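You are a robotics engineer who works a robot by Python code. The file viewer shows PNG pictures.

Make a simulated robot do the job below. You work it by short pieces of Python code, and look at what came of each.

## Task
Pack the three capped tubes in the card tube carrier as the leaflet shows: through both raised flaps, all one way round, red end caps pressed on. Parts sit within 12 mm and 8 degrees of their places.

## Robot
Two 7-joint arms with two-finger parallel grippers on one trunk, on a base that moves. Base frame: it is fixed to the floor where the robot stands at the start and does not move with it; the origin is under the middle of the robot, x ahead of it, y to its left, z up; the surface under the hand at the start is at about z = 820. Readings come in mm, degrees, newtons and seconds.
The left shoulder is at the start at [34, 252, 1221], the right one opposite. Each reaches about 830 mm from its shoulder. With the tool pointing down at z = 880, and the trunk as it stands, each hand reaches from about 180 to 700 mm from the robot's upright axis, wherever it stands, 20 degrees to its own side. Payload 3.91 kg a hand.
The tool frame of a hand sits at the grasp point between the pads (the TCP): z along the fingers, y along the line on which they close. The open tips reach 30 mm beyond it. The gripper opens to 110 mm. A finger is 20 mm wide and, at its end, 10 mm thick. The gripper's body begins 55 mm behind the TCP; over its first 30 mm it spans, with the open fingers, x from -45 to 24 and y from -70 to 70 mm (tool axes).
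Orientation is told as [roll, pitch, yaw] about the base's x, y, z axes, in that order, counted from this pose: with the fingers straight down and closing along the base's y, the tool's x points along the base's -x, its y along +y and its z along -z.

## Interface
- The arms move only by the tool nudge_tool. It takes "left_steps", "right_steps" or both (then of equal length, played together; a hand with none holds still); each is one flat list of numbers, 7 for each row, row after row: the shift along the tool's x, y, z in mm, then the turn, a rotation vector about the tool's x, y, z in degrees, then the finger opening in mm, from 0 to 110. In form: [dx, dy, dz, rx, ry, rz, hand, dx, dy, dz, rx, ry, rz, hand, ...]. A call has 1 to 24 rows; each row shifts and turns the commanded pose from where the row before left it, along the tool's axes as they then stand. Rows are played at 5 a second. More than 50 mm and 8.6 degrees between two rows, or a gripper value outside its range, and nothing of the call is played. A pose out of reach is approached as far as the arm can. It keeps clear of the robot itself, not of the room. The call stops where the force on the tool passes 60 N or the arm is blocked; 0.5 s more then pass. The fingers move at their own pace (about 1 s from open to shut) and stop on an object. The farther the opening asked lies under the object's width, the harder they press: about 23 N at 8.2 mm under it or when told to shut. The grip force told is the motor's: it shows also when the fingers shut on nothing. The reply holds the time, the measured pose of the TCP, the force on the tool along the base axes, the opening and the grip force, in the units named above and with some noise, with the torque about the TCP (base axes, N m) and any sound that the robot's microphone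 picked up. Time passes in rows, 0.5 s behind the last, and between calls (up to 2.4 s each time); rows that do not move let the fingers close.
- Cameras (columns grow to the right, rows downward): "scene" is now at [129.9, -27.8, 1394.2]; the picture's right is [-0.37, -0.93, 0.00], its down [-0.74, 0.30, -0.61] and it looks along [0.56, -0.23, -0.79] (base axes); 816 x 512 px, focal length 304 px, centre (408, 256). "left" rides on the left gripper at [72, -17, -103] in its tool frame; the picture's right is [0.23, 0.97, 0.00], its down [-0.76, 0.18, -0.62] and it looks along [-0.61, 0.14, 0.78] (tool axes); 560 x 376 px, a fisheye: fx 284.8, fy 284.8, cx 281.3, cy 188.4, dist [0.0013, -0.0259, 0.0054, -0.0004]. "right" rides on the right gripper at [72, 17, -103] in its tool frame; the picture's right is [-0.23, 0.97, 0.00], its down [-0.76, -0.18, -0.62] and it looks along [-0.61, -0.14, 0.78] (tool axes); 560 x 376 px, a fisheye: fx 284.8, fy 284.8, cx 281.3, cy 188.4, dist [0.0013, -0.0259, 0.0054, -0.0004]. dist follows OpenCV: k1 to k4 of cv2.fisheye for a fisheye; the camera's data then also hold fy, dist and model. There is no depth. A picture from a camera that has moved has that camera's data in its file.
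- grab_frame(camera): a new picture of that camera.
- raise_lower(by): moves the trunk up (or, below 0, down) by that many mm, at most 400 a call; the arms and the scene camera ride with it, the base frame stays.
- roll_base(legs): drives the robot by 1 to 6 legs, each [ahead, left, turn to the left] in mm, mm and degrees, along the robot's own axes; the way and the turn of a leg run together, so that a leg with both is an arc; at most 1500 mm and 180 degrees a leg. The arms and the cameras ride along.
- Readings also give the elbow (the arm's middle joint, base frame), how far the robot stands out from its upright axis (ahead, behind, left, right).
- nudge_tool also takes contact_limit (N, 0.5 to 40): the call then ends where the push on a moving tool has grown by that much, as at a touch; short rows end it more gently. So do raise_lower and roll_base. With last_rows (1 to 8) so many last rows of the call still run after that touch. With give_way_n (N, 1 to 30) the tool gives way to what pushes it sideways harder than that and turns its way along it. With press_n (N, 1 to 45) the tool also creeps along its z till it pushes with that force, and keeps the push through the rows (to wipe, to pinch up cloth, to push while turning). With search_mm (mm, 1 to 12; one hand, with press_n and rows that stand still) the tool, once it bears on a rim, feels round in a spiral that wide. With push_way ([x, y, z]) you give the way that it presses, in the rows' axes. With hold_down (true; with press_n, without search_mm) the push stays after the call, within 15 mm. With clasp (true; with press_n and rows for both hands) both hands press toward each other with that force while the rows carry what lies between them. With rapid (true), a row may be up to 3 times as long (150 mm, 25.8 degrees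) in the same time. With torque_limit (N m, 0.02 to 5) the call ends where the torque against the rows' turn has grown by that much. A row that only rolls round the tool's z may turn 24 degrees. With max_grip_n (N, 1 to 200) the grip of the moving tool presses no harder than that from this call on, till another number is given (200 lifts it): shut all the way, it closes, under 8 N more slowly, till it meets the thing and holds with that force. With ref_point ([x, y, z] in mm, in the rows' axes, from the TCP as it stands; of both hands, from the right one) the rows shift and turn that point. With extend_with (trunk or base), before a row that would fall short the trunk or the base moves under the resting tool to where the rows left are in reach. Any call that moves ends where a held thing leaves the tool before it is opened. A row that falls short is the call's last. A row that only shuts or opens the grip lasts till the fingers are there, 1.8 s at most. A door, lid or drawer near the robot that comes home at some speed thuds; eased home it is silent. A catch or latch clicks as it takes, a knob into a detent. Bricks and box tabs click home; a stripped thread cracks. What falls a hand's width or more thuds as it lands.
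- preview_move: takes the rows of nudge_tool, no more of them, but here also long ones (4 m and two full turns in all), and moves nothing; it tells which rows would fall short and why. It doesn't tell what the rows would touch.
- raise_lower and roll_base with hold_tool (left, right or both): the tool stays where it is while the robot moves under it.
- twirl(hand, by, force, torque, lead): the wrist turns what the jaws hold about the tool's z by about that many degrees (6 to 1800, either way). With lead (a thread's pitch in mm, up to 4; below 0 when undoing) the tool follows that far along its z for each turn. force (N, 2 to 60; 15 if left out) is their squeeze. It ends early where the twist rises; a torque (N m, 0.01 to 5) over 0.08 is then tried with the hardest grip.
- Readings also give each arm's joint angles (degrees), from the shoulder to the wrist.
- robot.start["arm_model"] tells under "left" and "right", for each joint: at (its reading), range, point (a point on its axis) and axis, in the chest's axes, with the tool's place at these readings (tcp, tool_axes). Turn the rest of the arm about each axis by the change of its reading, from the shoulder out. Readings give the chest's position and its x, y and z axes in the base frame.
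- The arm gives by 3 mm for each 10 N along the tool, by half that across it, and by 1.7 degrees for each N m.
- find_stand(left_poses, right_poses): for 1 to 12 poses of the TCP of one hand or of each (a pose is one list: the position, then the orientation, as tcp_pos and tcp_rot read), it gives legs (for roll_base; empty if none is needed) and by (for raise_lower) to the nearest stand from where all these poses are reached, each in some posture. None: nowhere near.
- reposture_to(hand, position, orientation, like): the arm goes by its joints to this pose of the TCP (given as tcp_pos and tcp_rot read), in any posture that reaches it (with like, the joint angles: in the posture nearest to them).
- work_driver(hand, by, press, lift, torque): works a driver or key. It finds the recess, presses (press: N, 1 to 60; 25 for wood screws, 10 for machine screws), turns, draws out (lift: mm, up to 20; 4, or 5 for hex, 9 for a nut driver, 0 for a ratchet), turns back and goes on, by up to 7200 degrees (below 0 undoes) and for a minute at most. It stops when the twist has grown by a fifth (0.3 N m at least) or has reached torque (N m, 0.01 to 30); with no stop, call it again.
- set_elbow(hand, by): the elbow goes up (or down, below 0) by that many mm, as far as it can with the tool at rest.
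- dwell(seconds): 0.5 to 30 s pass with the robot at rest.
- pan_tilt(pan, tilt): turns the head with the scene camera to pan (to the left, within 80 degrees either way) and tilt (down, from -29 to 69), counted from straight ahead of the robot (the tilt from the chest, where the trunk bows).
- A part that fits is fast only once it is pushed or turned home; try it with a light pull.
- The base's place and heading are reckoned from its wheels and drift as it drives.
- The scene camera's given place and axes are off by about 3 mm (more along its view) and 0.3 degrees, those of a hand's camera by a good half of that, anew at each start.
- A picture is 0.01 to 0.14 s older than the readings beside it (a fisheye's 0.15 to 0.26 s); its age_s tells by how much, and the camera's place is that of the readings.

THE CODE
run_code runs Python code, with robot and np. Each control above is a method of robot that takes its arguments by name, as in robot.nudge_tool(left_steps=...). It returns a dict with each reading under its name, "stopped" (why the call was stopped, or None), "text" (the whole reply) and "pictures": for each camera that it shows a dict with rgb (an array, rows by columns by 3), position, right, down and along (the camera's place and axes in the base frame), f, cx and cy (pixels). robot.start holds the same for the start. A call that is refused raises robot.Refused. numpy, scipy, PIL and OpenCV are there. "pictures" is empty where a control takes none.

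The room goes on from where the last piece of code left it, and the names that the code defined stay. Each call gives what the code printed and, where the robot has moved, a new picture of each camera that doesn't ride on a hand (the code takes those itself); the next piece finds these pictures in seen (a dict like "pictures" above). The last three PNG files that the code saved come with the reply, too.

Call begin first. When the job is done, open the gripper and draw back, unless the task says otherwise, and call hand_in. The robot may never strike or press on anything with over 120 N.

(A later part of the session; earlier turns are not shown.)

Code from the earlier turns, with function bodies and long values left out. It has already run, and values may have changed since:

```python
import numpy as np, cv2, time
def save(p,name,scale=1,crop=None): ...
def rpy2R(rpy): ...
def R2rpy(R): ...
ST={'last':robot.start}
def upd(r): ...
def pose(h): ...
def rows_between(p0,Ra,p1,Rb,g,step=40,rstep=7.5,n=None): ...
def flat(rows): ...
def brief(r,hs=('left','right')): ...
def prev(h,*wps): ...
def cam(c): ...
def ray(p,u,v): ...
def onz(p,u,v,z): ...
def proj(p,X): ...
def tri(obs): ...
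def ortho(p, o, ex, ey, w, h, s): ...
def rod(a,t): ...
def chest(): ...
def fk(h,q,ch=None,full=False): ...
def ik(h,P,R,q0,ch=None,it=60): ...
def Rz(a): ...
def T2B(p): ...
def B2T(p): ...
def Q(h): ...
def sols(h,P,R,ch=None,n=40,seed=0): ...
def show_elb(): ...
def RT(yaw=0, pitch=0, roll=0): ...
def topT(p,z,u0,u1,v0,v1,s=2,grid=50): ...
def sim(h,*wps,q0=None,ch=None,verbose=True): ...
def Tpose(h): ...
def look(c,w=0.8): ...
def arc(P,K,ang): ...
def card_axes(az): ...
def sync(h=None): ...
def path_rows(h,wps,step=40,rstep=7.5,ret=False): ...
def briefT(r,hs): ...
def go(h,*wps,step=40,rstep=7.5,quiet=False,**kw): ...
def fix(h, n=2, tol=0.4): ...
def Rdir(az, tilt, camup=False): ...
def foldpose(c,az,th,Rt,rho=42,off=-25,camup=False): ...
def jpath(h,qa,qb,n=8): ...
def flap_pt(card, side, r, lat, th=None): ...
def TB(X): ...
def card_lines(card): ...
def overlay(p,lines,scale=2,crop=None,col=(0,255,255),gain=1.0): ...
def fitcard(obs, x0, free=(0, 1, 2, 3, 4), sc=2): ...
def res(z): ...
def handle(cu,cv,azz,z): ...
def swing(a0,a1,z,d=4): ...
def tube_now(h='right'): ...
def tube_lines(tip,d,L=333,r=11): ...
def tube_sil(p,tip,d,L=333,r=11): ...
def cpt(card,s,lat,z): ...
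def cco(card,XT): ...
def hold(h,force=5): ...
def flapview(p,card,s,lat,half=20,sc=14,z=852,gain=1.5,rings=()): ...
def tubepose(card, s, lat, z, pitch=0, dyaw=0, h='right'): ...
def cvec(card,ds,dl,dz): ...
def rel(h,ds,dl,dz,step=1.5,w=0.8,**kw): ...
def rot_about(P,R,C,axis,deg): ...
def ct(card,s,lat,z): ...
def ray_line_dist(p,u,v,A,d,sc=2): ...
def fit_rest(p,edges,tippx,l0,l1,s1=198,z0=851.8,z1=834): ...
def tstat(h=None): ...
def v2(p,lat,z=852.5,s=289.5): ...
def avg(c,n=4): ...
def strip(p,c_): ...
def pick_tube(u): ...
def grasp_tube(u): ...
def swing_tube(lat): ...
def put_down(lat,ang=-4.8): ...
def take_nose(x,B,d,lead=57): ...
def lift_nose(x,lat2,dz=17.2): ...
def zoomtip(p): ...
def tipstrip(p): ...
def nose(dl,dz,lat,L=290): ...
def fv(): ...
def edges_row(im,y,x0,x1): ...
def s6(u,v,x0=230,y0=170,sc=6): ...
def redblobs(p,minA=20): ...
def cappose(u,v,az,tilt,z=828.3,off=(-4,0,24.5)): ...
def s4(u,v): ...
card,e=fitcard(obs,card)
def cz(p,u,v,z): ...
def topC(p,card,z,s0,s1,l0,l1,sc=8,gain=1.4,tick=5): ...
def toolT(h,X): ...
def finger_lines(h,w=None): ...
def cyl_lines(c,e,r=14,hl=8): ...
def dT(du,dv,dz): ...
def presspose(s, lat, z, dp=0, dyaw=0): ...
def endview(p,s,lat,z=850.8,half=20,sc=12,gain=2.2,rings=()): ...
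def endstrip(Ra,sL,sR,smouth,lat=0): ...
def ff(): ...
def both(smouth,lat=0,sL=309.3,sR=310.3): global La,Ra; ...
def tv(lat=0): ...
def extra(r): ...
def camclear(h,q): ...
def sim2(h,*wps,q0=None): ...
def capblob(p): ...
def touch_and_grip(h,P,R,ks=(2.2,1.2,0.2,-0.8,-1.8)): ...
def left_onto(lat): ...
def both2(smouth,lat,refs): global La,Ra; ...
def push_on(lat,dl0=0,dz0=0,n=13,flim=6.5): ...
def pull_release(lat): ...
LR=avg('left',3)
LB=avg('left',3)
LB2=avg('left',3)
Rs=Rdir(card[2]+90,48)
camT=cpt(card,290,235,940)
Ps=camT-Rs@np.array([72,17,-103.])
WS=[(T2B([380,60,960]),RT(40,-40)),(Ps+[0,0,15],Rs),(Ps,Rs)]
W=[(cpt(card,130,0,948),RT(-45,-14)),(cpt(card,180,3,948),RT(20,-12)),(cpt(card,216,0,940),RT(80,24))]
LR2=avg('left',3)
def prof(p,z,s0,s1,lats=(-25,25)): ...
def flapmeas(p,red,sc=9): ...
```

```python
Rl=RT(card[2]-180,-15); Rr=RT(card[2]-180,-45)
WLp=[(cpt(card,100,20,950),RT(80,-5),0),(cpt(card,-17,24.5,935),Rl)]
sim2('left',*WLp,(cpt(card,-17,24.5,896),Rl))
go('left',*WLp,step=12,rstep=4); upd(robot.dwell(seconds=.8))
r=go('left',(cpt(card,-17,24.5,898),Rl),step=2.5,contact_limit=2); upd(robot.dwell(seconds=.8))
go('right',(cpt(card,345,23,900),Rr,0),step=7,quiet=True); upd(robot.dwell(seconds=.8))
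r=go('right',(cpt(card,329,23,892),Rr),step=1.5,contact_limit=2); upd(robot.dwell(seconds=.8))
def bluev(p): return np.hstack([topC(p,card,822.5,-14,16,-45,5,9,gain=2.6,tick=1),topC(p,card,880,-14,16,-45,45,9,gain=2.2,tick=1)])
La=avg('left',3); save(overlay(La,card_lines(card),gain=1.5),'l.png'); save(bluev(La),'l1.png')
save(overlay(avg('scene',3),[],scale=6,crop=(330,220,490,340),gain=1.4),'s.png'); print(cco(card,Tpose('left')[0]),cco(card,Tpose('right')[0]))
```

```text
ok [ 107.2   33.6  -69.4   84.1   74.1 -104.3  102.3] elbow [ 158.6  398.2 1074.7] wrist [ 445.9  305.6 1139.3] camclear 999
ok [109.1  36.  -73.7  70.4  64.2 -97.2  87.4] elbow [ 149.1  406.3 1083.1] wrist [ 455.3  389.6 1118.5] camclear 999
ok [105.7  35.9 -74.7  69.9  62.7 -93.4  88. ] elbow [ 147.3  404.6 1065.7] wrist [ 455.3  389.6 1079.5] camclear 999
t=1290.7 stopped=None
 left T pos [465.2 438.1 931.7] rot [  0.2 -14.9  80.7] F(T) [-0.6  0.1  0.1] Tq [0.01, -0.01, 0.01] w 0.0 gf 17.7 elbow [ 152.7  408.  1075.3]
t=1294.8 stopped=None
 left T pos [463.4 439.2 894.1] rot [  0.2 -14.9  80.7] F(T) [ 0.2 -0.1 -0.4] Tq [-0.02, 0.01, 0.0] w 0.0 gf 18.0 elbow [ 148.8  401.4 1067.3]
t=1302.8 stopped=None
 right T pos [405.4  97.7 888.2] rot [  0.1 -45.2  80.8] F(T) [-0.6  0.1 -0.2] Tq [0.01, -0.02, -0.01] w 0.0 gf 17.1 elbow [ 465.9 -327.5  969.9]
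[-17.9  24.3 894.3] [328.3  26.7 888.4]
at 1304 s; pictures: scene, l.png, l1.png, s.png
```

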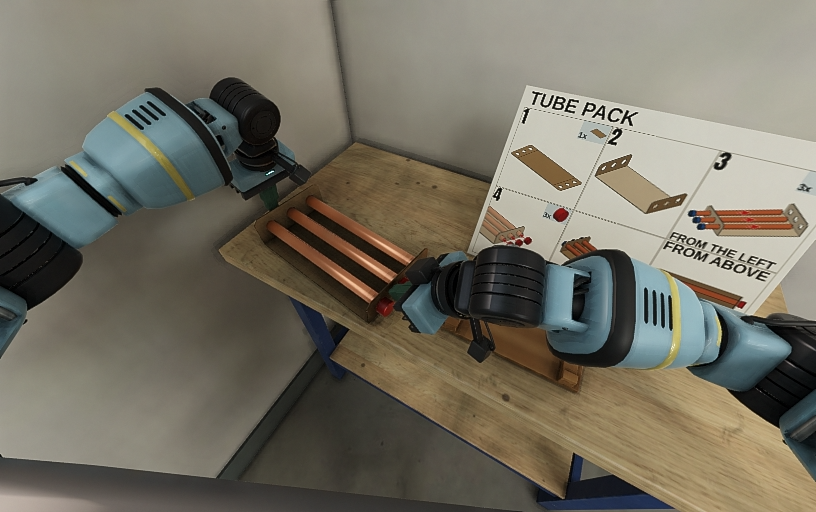

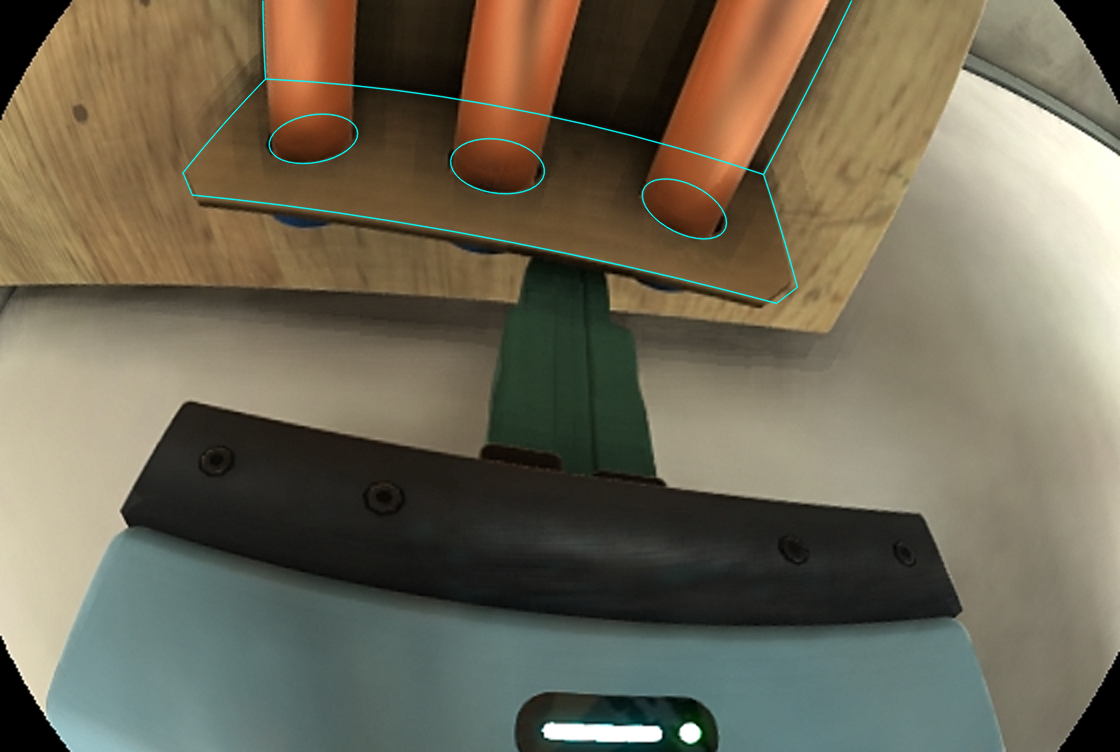

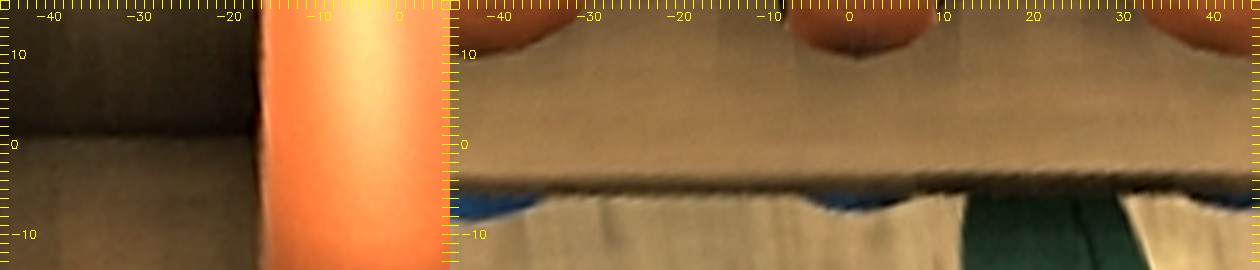

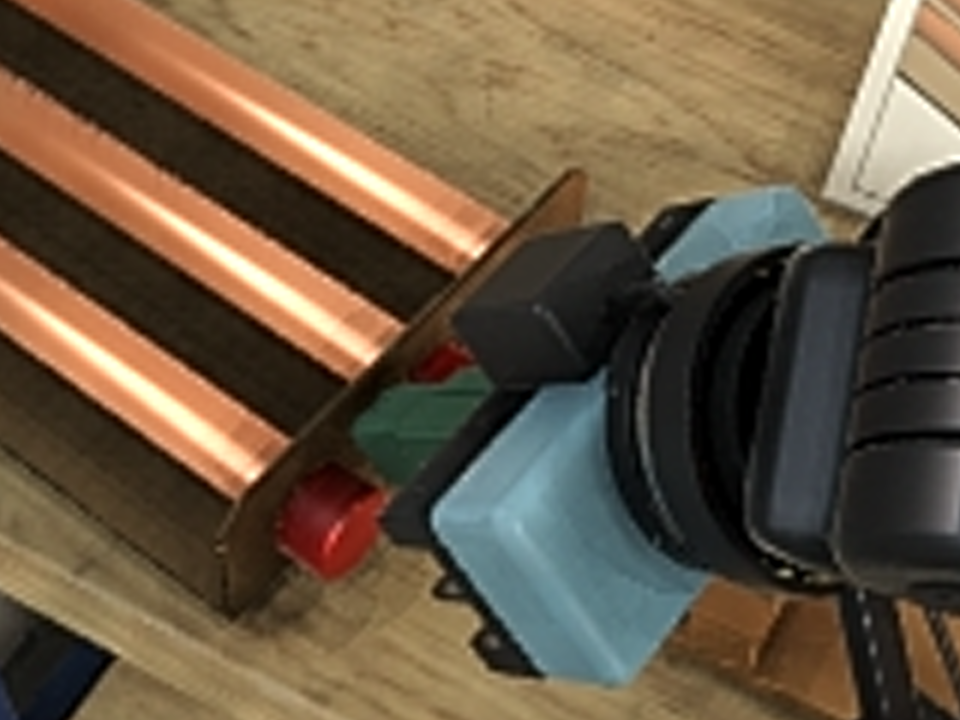

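```python
def lean_blue(p=None):
    p=p or avg('left',2)
    ss,y=prof(p,822.5,-6,10,lats=(-26,)); c=ss[np.argmin(np.gradient(np.convolve(y,np.ones(9)/9,'same'))[12:-12])+12]
    ss,y=prof(p,880,-14,10,lats=(-25,-17)); g=np.gradient(np.convolve(y,np.ones(9)/9,'same')); t=ss[np.argmax(g[12:-12])+12]
    return round(c,1),round(t,1),round(c-t,1)
def stat():
    r=ST['last']; a=cvec(card,1,0,0)
    print('lean',lean_blue(),'L',cco(card,Tpose('left')[0]),'R',cco(card,Tpose('right')[0]),'FL %.1f FR %.1f'%(a@r['left_mean force'],a@r['right_mean force']))
stat()
rel('left',5,0,0,step=0.8,w=1); stat()
for k in (3,1.5,1.5,1.5):
    rel('right',-k,-0.3,0.3,step=0.6,w=1); stat()
```

```text
lean (np.float64(0.6), np.float64(-3.7), np.float64(4.3)) L [-17.9  24.3 894.3] R [328.3  26.7 888.4] FL 0.1 FR -0.1
lean (np.float64(-0.0), np.float64(-4.5), np.float64(4.5)) L [-13.8  22.1 895.9] R [328.3  26.7 888.3] FL -0.1 FR -0.0
lean (np.float64(-0.1), np.float64(-4.6), np.float64(4.5)) L [-13.9  22.1 895.9] R [326.3  26.1 887.8] FL -0.2 FR -0.0
lean (np.float64(-0.1), np.float64(-5.0), np.float64(4.9)) L [-13.9  22.1 895.9] R [324.3  26.2 889.4] FL -0.0 FR 0.1
lean (np.float64(-0.1), np.float64(-6.5), np.float64(6.4)) L [-13.9  22.1 895.9] R [322.5  25.6 890.7] FL -0.0 FR 0.6
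lean (np.float64(-0.2), np.float64(-6.9), np.float64(6.7)) L [-13.9  22.1 895.9] R [321.1  26.2 889.7] FL -0.2 FR 0.9
at 1314 s; pictures: scene
```

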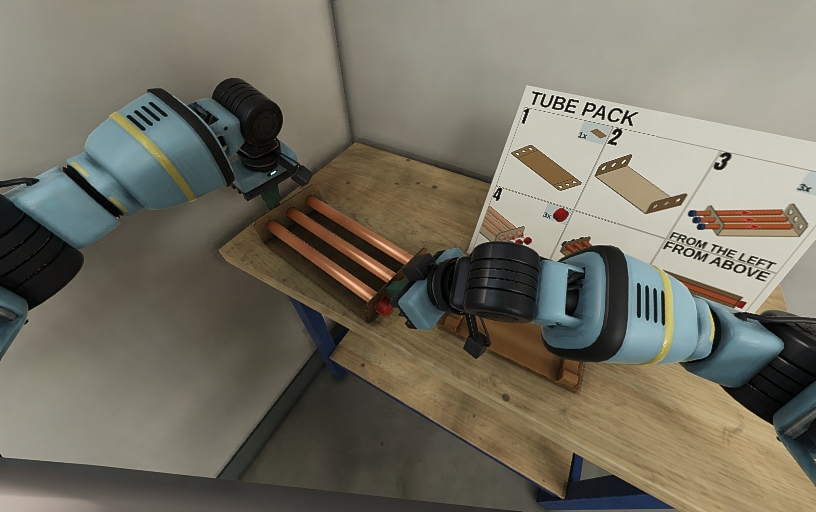

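```python
rel('right',-0.8,0,0,step=0.5,w=1); stat()
for i in range(8):
    rel('left',1.3,0.2,0,step=0.5,w=1); stat()
    if lean_blue()[2]<0.6 or abs(cvec(card,1,0,0)@ST['last']['left_mean force'])>3: break
save(overlay(avg('scene',3),[],scale=6,crop=(330,220,490,340),gain=1.4),'s.png'); save(bluev(avg('left',2)),'l1.png')
```

```text
lean (np.float64(-0.1), np.float64(-7.0), np.float64(6.9)) L [-13.9  22.2 895.9] R [320.5  26.1 890.1] FL -0.5 FR 0.6
lean (np.float64(-1.0), np.float64(-6.2), np.float64(5.2)) L [-12.9  23.3 895.5] R [320.6  26.  890.1] FL -0.5 FR 0.4
lean (np.float64(-0.2), np.float64(-4.9), np.float64(4.7)) L [-11.1  24.8 896.9] R [320.6  26.  890.1] FL -0.6 FR 0.6
lean (np.float64(-0.2), np.float64(-3.0), np.float64(2.8)) L [ -9.2  24.3 894.8] R [320.6  26.  890.1] FL -0.3 FR 0.7
lean (np.float64(0.8), np.float64(-1.0), np.float64(1.8)) L [ -7.9  24.2 895. ] R [320.6  26.  890.1] FL -0.5 FR 0.5
lean (np.float64(-0.5), np.float64(-2.1), np.float64(1.6)) L [ -6.4  23.5 895.4] R [320.6  26.  890.1] FL -0.8 FR 0.7
lean (np.float64(-1.0), np.float64(-0.2), np.float64(-0.8)) L [ -6.7  24.7 895.2] R [320.7  26.1 890.1] FL -1.2 FR 0.8
at 1327 s; pictures: scene, s.png, l1.png
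```

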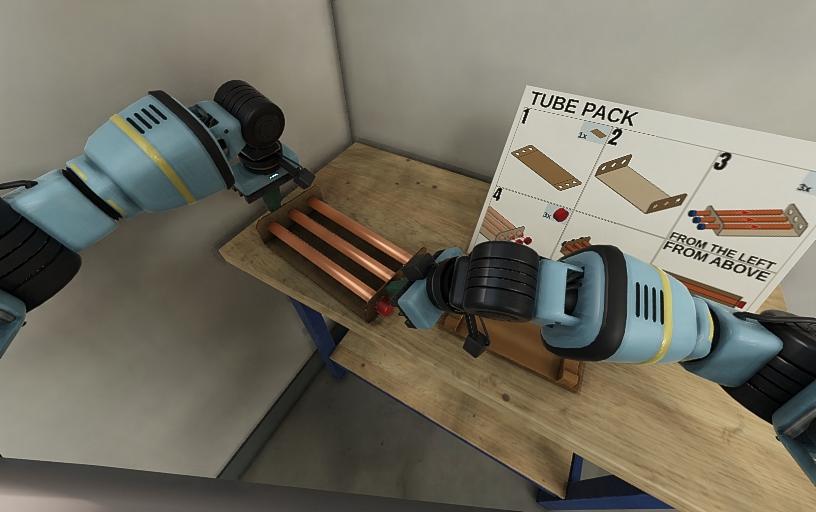

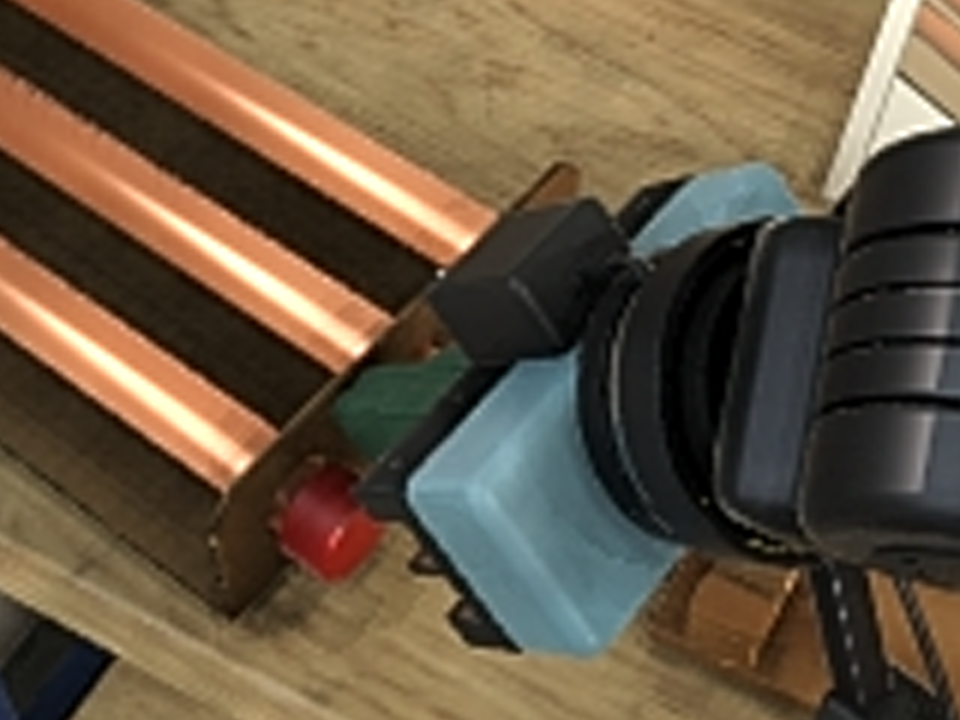

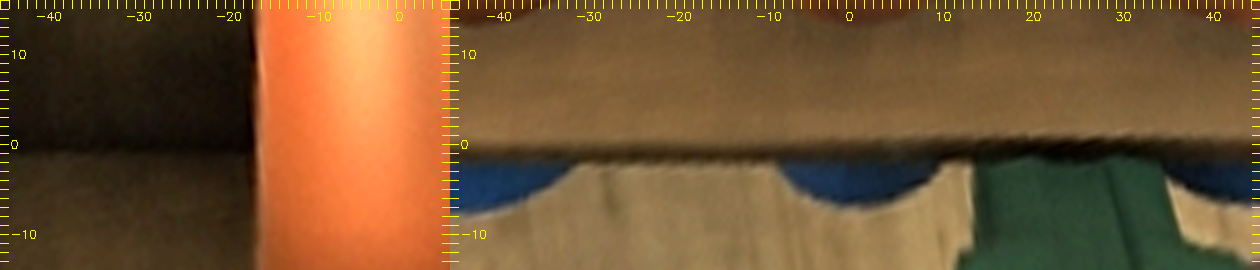

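```python
rel('left',-4,0,0,step=0.6,w=1); stat()
rel('right',8,0,0,step=0.8,w=1); stat()
rel('left',-5,0,0,step=0.8,w=1); stat()
rel('right',30,0,30,step=4,w=1)
for i in range(3):
    upd(robot.dwell(seconds=15)); stat()
save(overlay(avg('scene',3),[],scale=6,crop=(330,220,490,340),gain=1.4),'s.png')
```

```text
lean (np.float64(-1.0), np.float64(-0.4), np.float64(-0.6)) L [ -8.6  22.6 895.1] R [320.5  26.1 890.1] FL 0.3 FR 0.0
lean (np.float64(-1.0), np.float64(-0.4), np.float64(-0.6)) L [ -8.6  22.6 895.1] R [328.3  25.9 889.2] FL 0.1 FR 0.0
lean (np.float64(1.0), np.float64(1.7), np.float64(-0.7)) L [-15.8  23.6 895. ] R [328.4  25.8 889.2] FL 0.0 FR 0.1
lean (np.float64(0.9), np.float64(1.6), np.float64(-0.7)) L [-15.8  23.7 895. ] R [358.4  27.3 920. ] FL -0.1 FR -0.1
lean (np.float64(0.9), np.float64(1.7), np.float64(-0.8)) L [-15.8  23.7 895. ] R [358.4  27.3 920.1] FL -0.0 FR 0.1
lean (np.float64(0.9), np.float64(1.6), np.float64(-0.7)) L [-15.8  23.7 895. ] R [358.4  27.3 920. ] FL 0.0 FR -0.0
at 1384 s; pictures: scene, s.png
```

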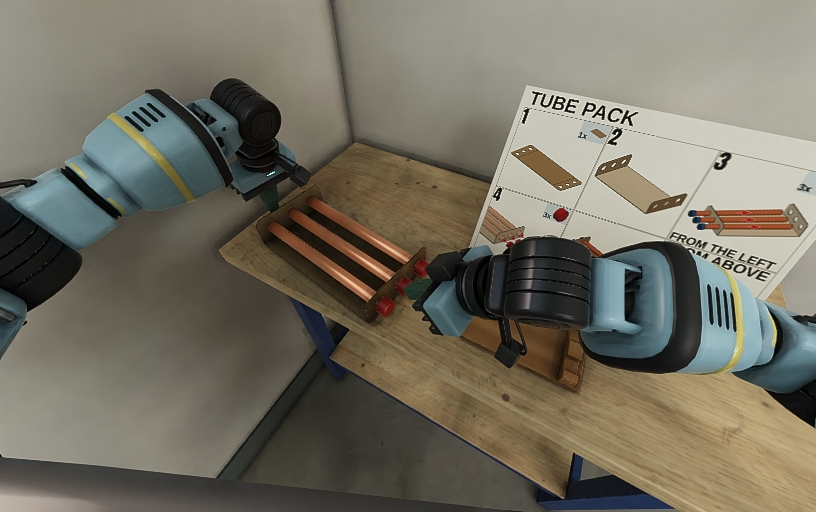

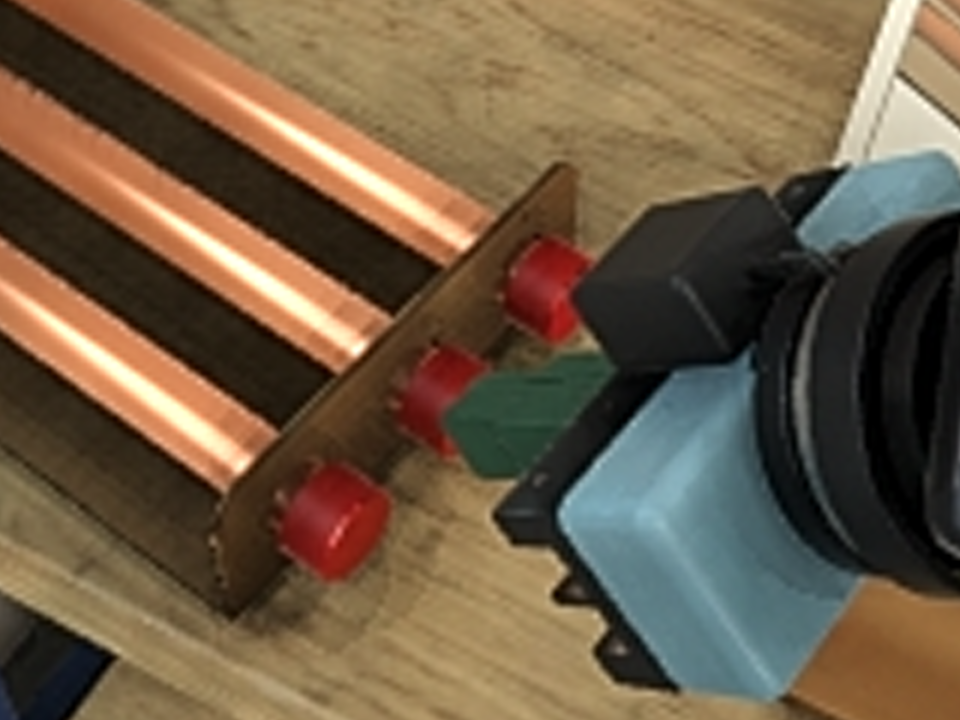

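```python
rel('left',0,0,50,step=4)
go('right',(T2B([430,-60,985]),RT(80,-35),60),step=10,rstep=3,quiet=True)
go('left',(cpt(card,100,10,950),RT(80,-3),33),(cpt(card,216,0,940),RT(80,24)),step=12,rstep=4,quiet=True); upd(robot.dwell(seconds=1))
LR2=avg('left',3); save(flapmeas(LR2,True),'l1.png')
go('left',(cpt(card,245,0,945),RT(80,10)),step=8,rstep=3,quiet=True); upd(robot.dwell(seconds=1))
LR=avg('left',3)
W=[(cpt(card,200,3,950),RT(20,-14)),(cpt(card,130,0,950),RT(-45,-16)),(cpt(card,48,0,938),RT(-100,12))]
go('left',*W,step=14,rstep=6); upd(robot.dwell(seconds=1))
LB=avg('left',3)
save(np.vstack([topC(LR,card,850.8,275,325,-90,90,7),topC(LB,card,850.8,-30,20,-90,90,7)]),'l2.png')
```

```text
t=1406.0 stopped=None
 left T pos [480.7 372.6 935.6] rot [ -0.5  12.  -99.8] F(T) [ 0.   0.4 -0.4] Tq [0.06, -0.02, -0.03] w 32.8 gf 0.2 elbow [ 169.6  391.2 1101.2]
at 1407 s; pictures: scene, l1.png, l2.png
```

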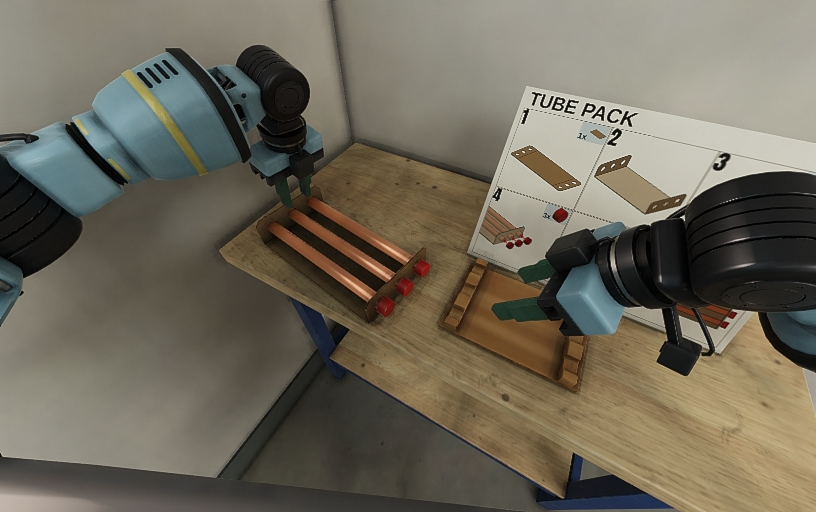

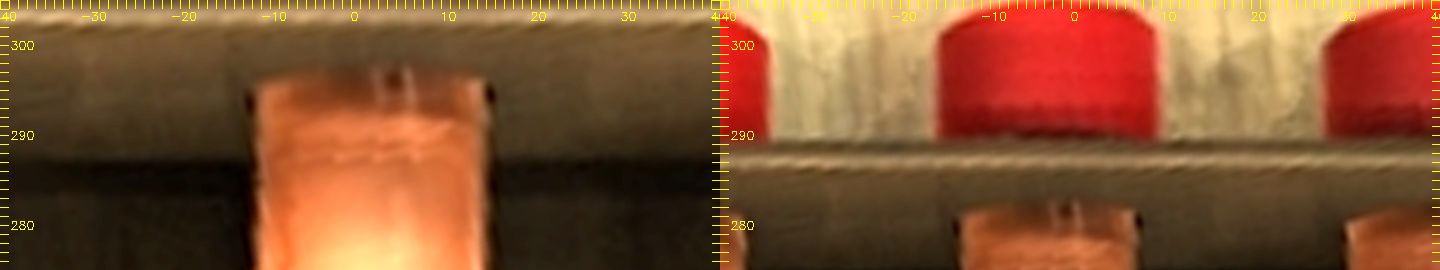

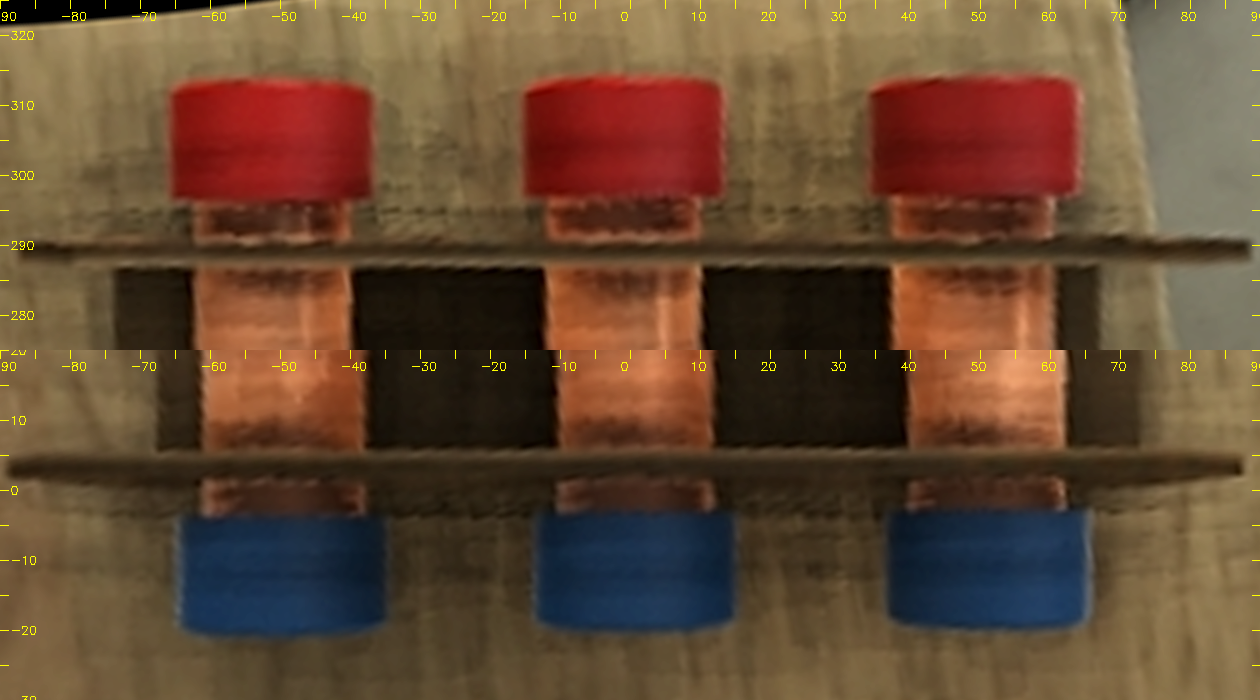

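```python
WLf=[(T2B([470,300,1000]),RT(-100,5),70),(T2B([420,130,1040]),RT(-110,0,12))]
WRf=[(T2B([470,-150,1030]),RT(60,-30),70)]
q=sim2('left',*WLf); sim2('right',*WRf)
prev('left',*WLf); prev('right',*WRf)
```

```text
ok [ 118.    29.4  -77.1   79.    82.3 -103.7  -75.9] elbow [ 182.7  384.6 1124.4] wrist [ 467.1  283.7 1189.3] camclear 98
ok [117.5  25.6 -70.5 105.6  87.4 -98.9 -55.1] elbow [ 198.5  369.7 1125.1] wrist [ 382.9  143.5 1225.9] camclear 87
ok [105.   65.  -57.9 138.7  83.6 -83.2  36.3] elbow [ 433.8 -524.9 1097.2] wrist [ 422.5 -232.2 1194.6] camclear 999
every row is in reach
every row is in reach
at 1407 s; pictures: scene
```

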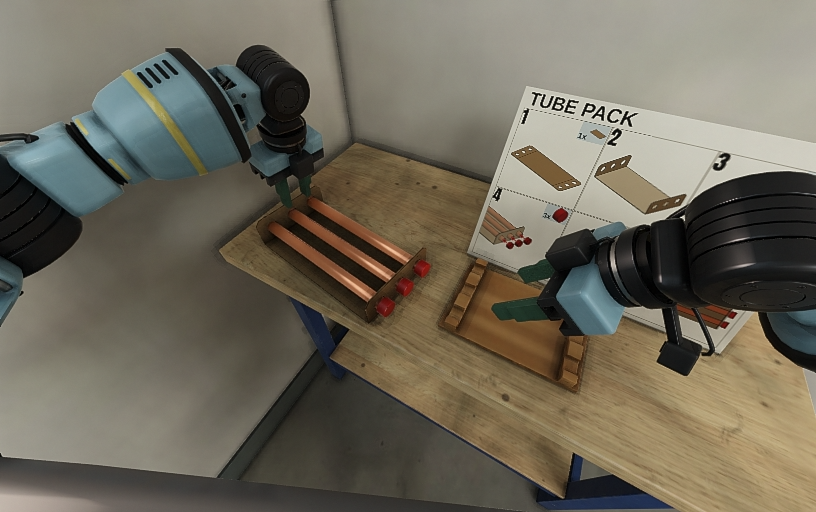

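```python
go('right',*WRf,step=12,rstep=4)
go('left',(T2B([470,300,1010]),RT(-100,5),70),(T2B([440,230,1060]),RT(-110,0,12)),step=12,rstep=4); upd(robot.dwell(seconds=1.5)); show_elb()
Sf=avg('scene',3); S0=robot.start['pictures']['scene']
save(np.vstack([topT(S0,820,330,840,-490,510,s=1.1,grid=100),topT(Sf,820,330,840,-490,510,s=1.1,grid=100)]),'cmp.png')
save(overlay(Sf,[],scale=5,crop=(215,160,470,345),gain=1.3),'s.png')
save(overlay(avg('left',2),[],gain=1.2),'l.png')
```

```text
t=1409.5 stopped=None
 right T pos [ 466.  -150.3 1024.1] rot [  0.3 -30.   59.7] F(T) [ 0.3 -0.2  0.5] Tq [0.02, 0.03, -0.01] w 70.0 gf 0.0 elbow [ 434.6 -525.  1091.9]
t=1413.3 stopped=None
 left T pos [ 443.4  231.2 1060.1] rot [  11.8   -0.3 -110. ] F(T) [-0.6  1.3  0.1] Tq [-0.01, 0.01, -0.01] w 70.3 gf 0.0 elbow [ 160.3  399.5 1139.8]
elbows(T) L [ 160.3  399.5 1139.8] R [ 433.6 -526.9 1096.2] qL [118.8, 33.7, -69.9, 95.1, 89.1, -99.0, -72.8] qR [102.8, 64.9, -57.5, 139.5, 82.1, -82.9, 37.0] base [-48.3, -112.4, -0.2] chest [0.0, -113.6, 1132.1]
at 1415 s; pictures: scene, cmp.png, s.png, l.png
```

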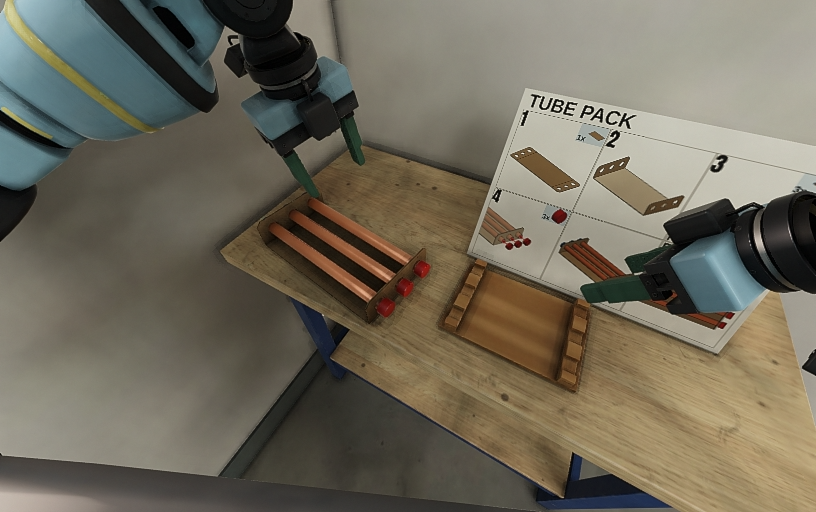

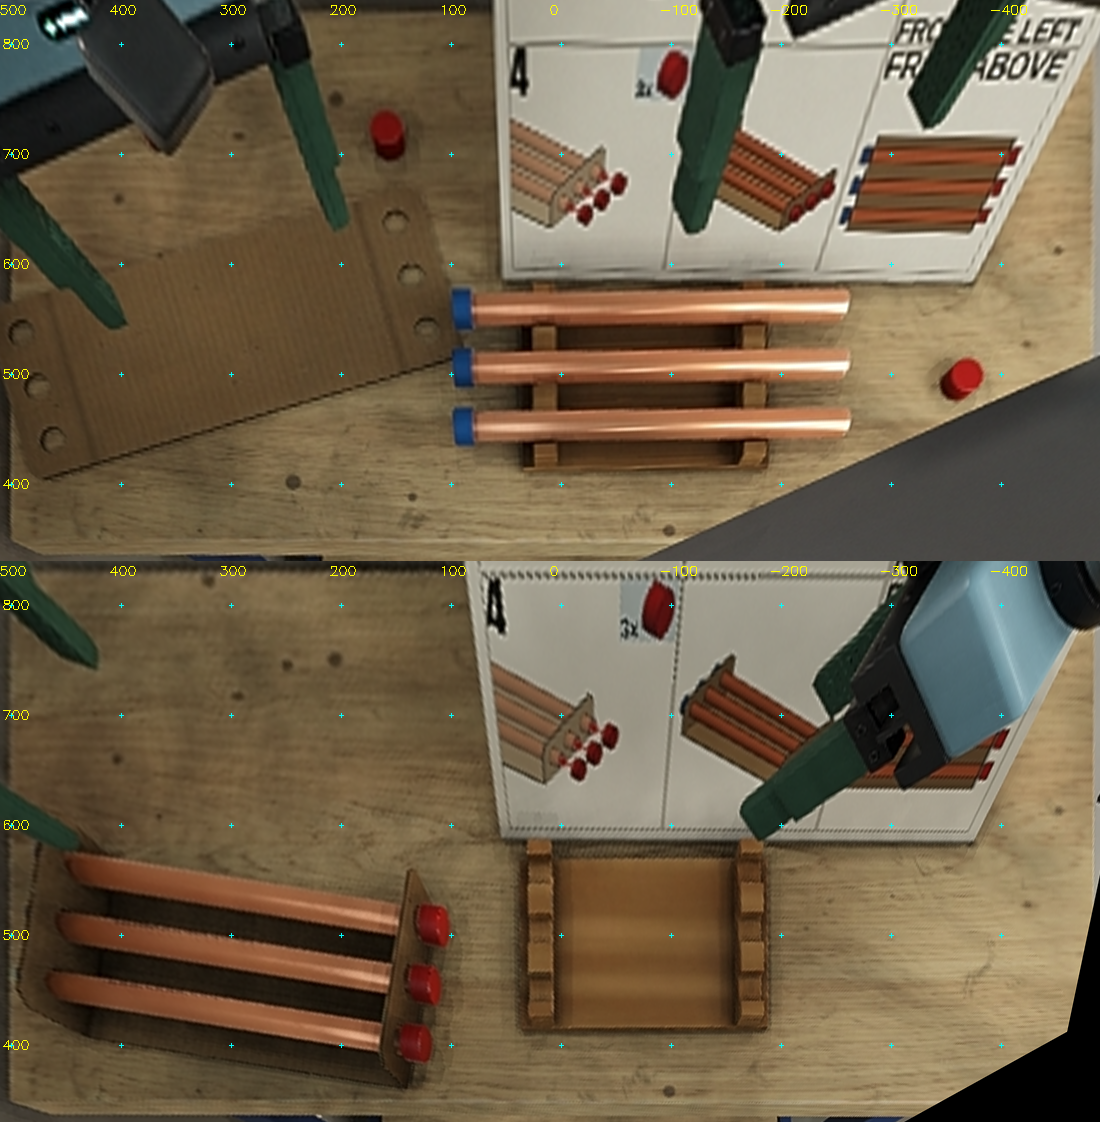

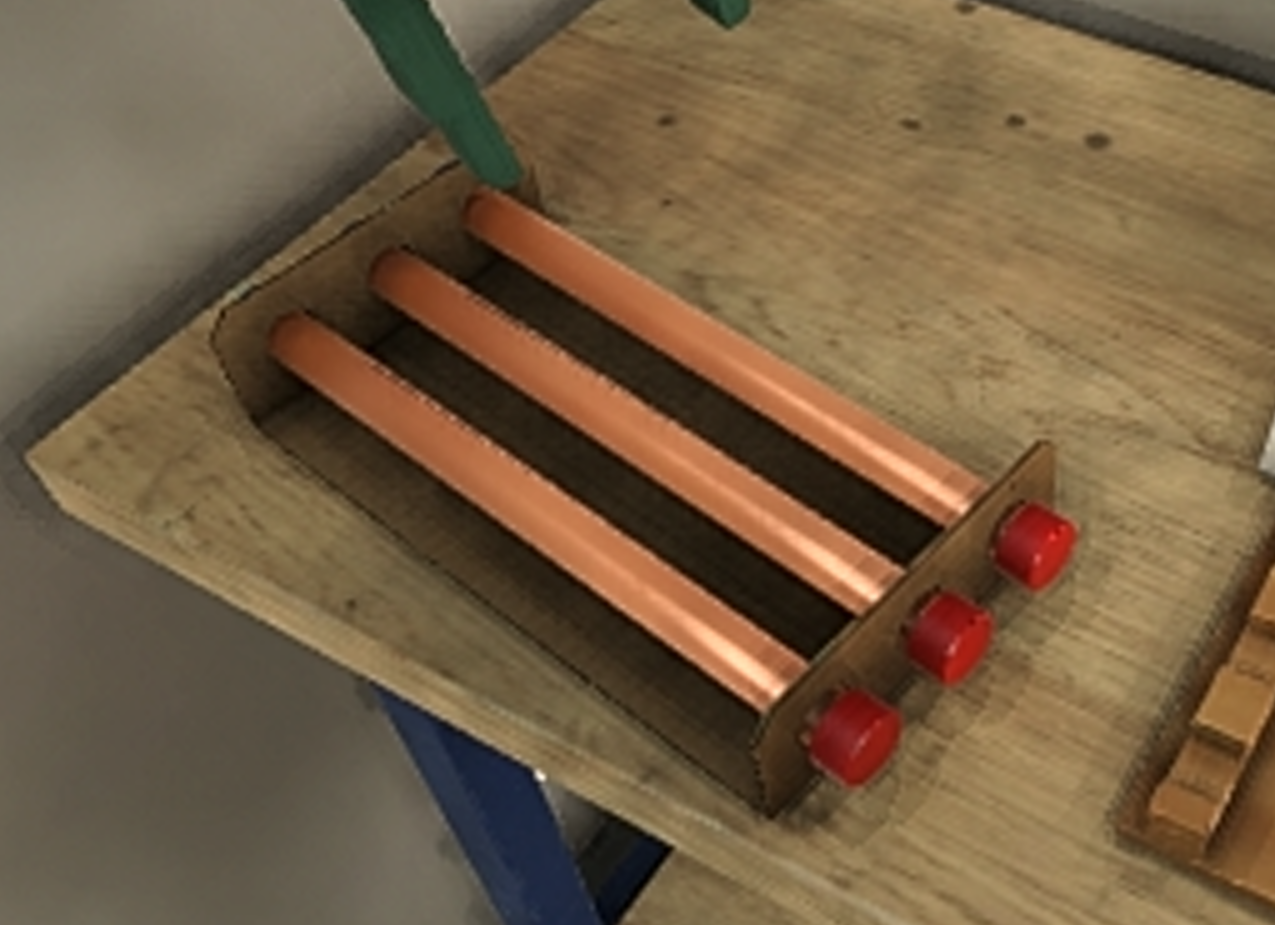

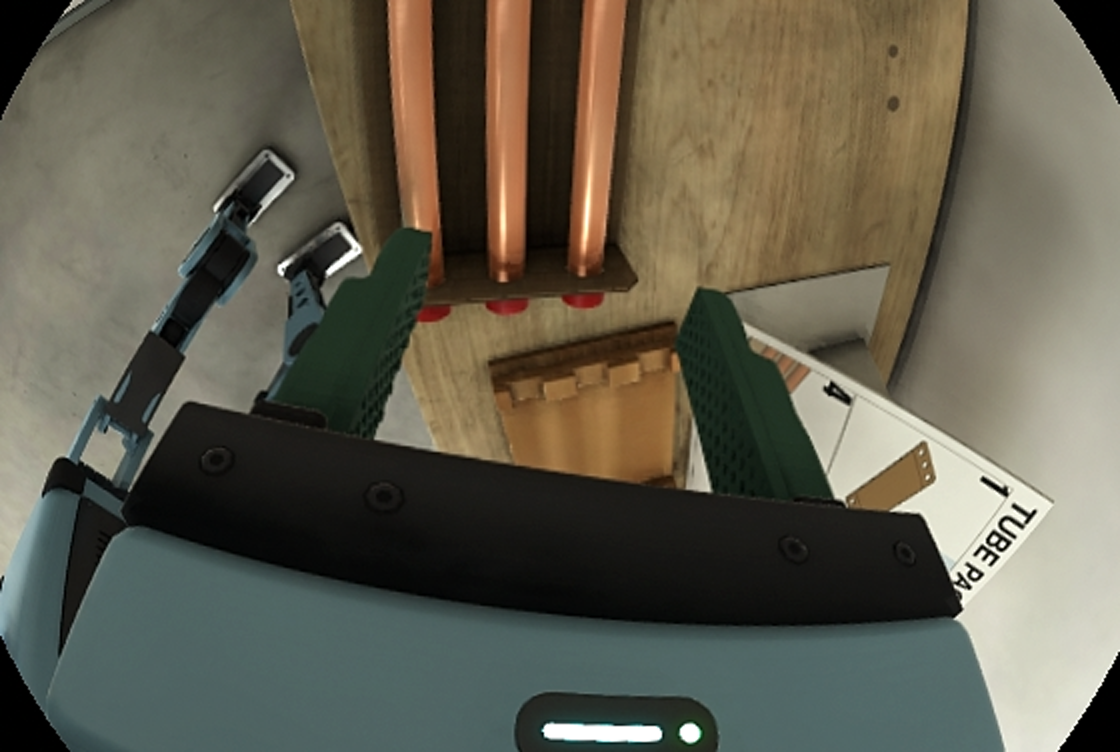

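Request:
hand_in()

```text
Handed in.
```

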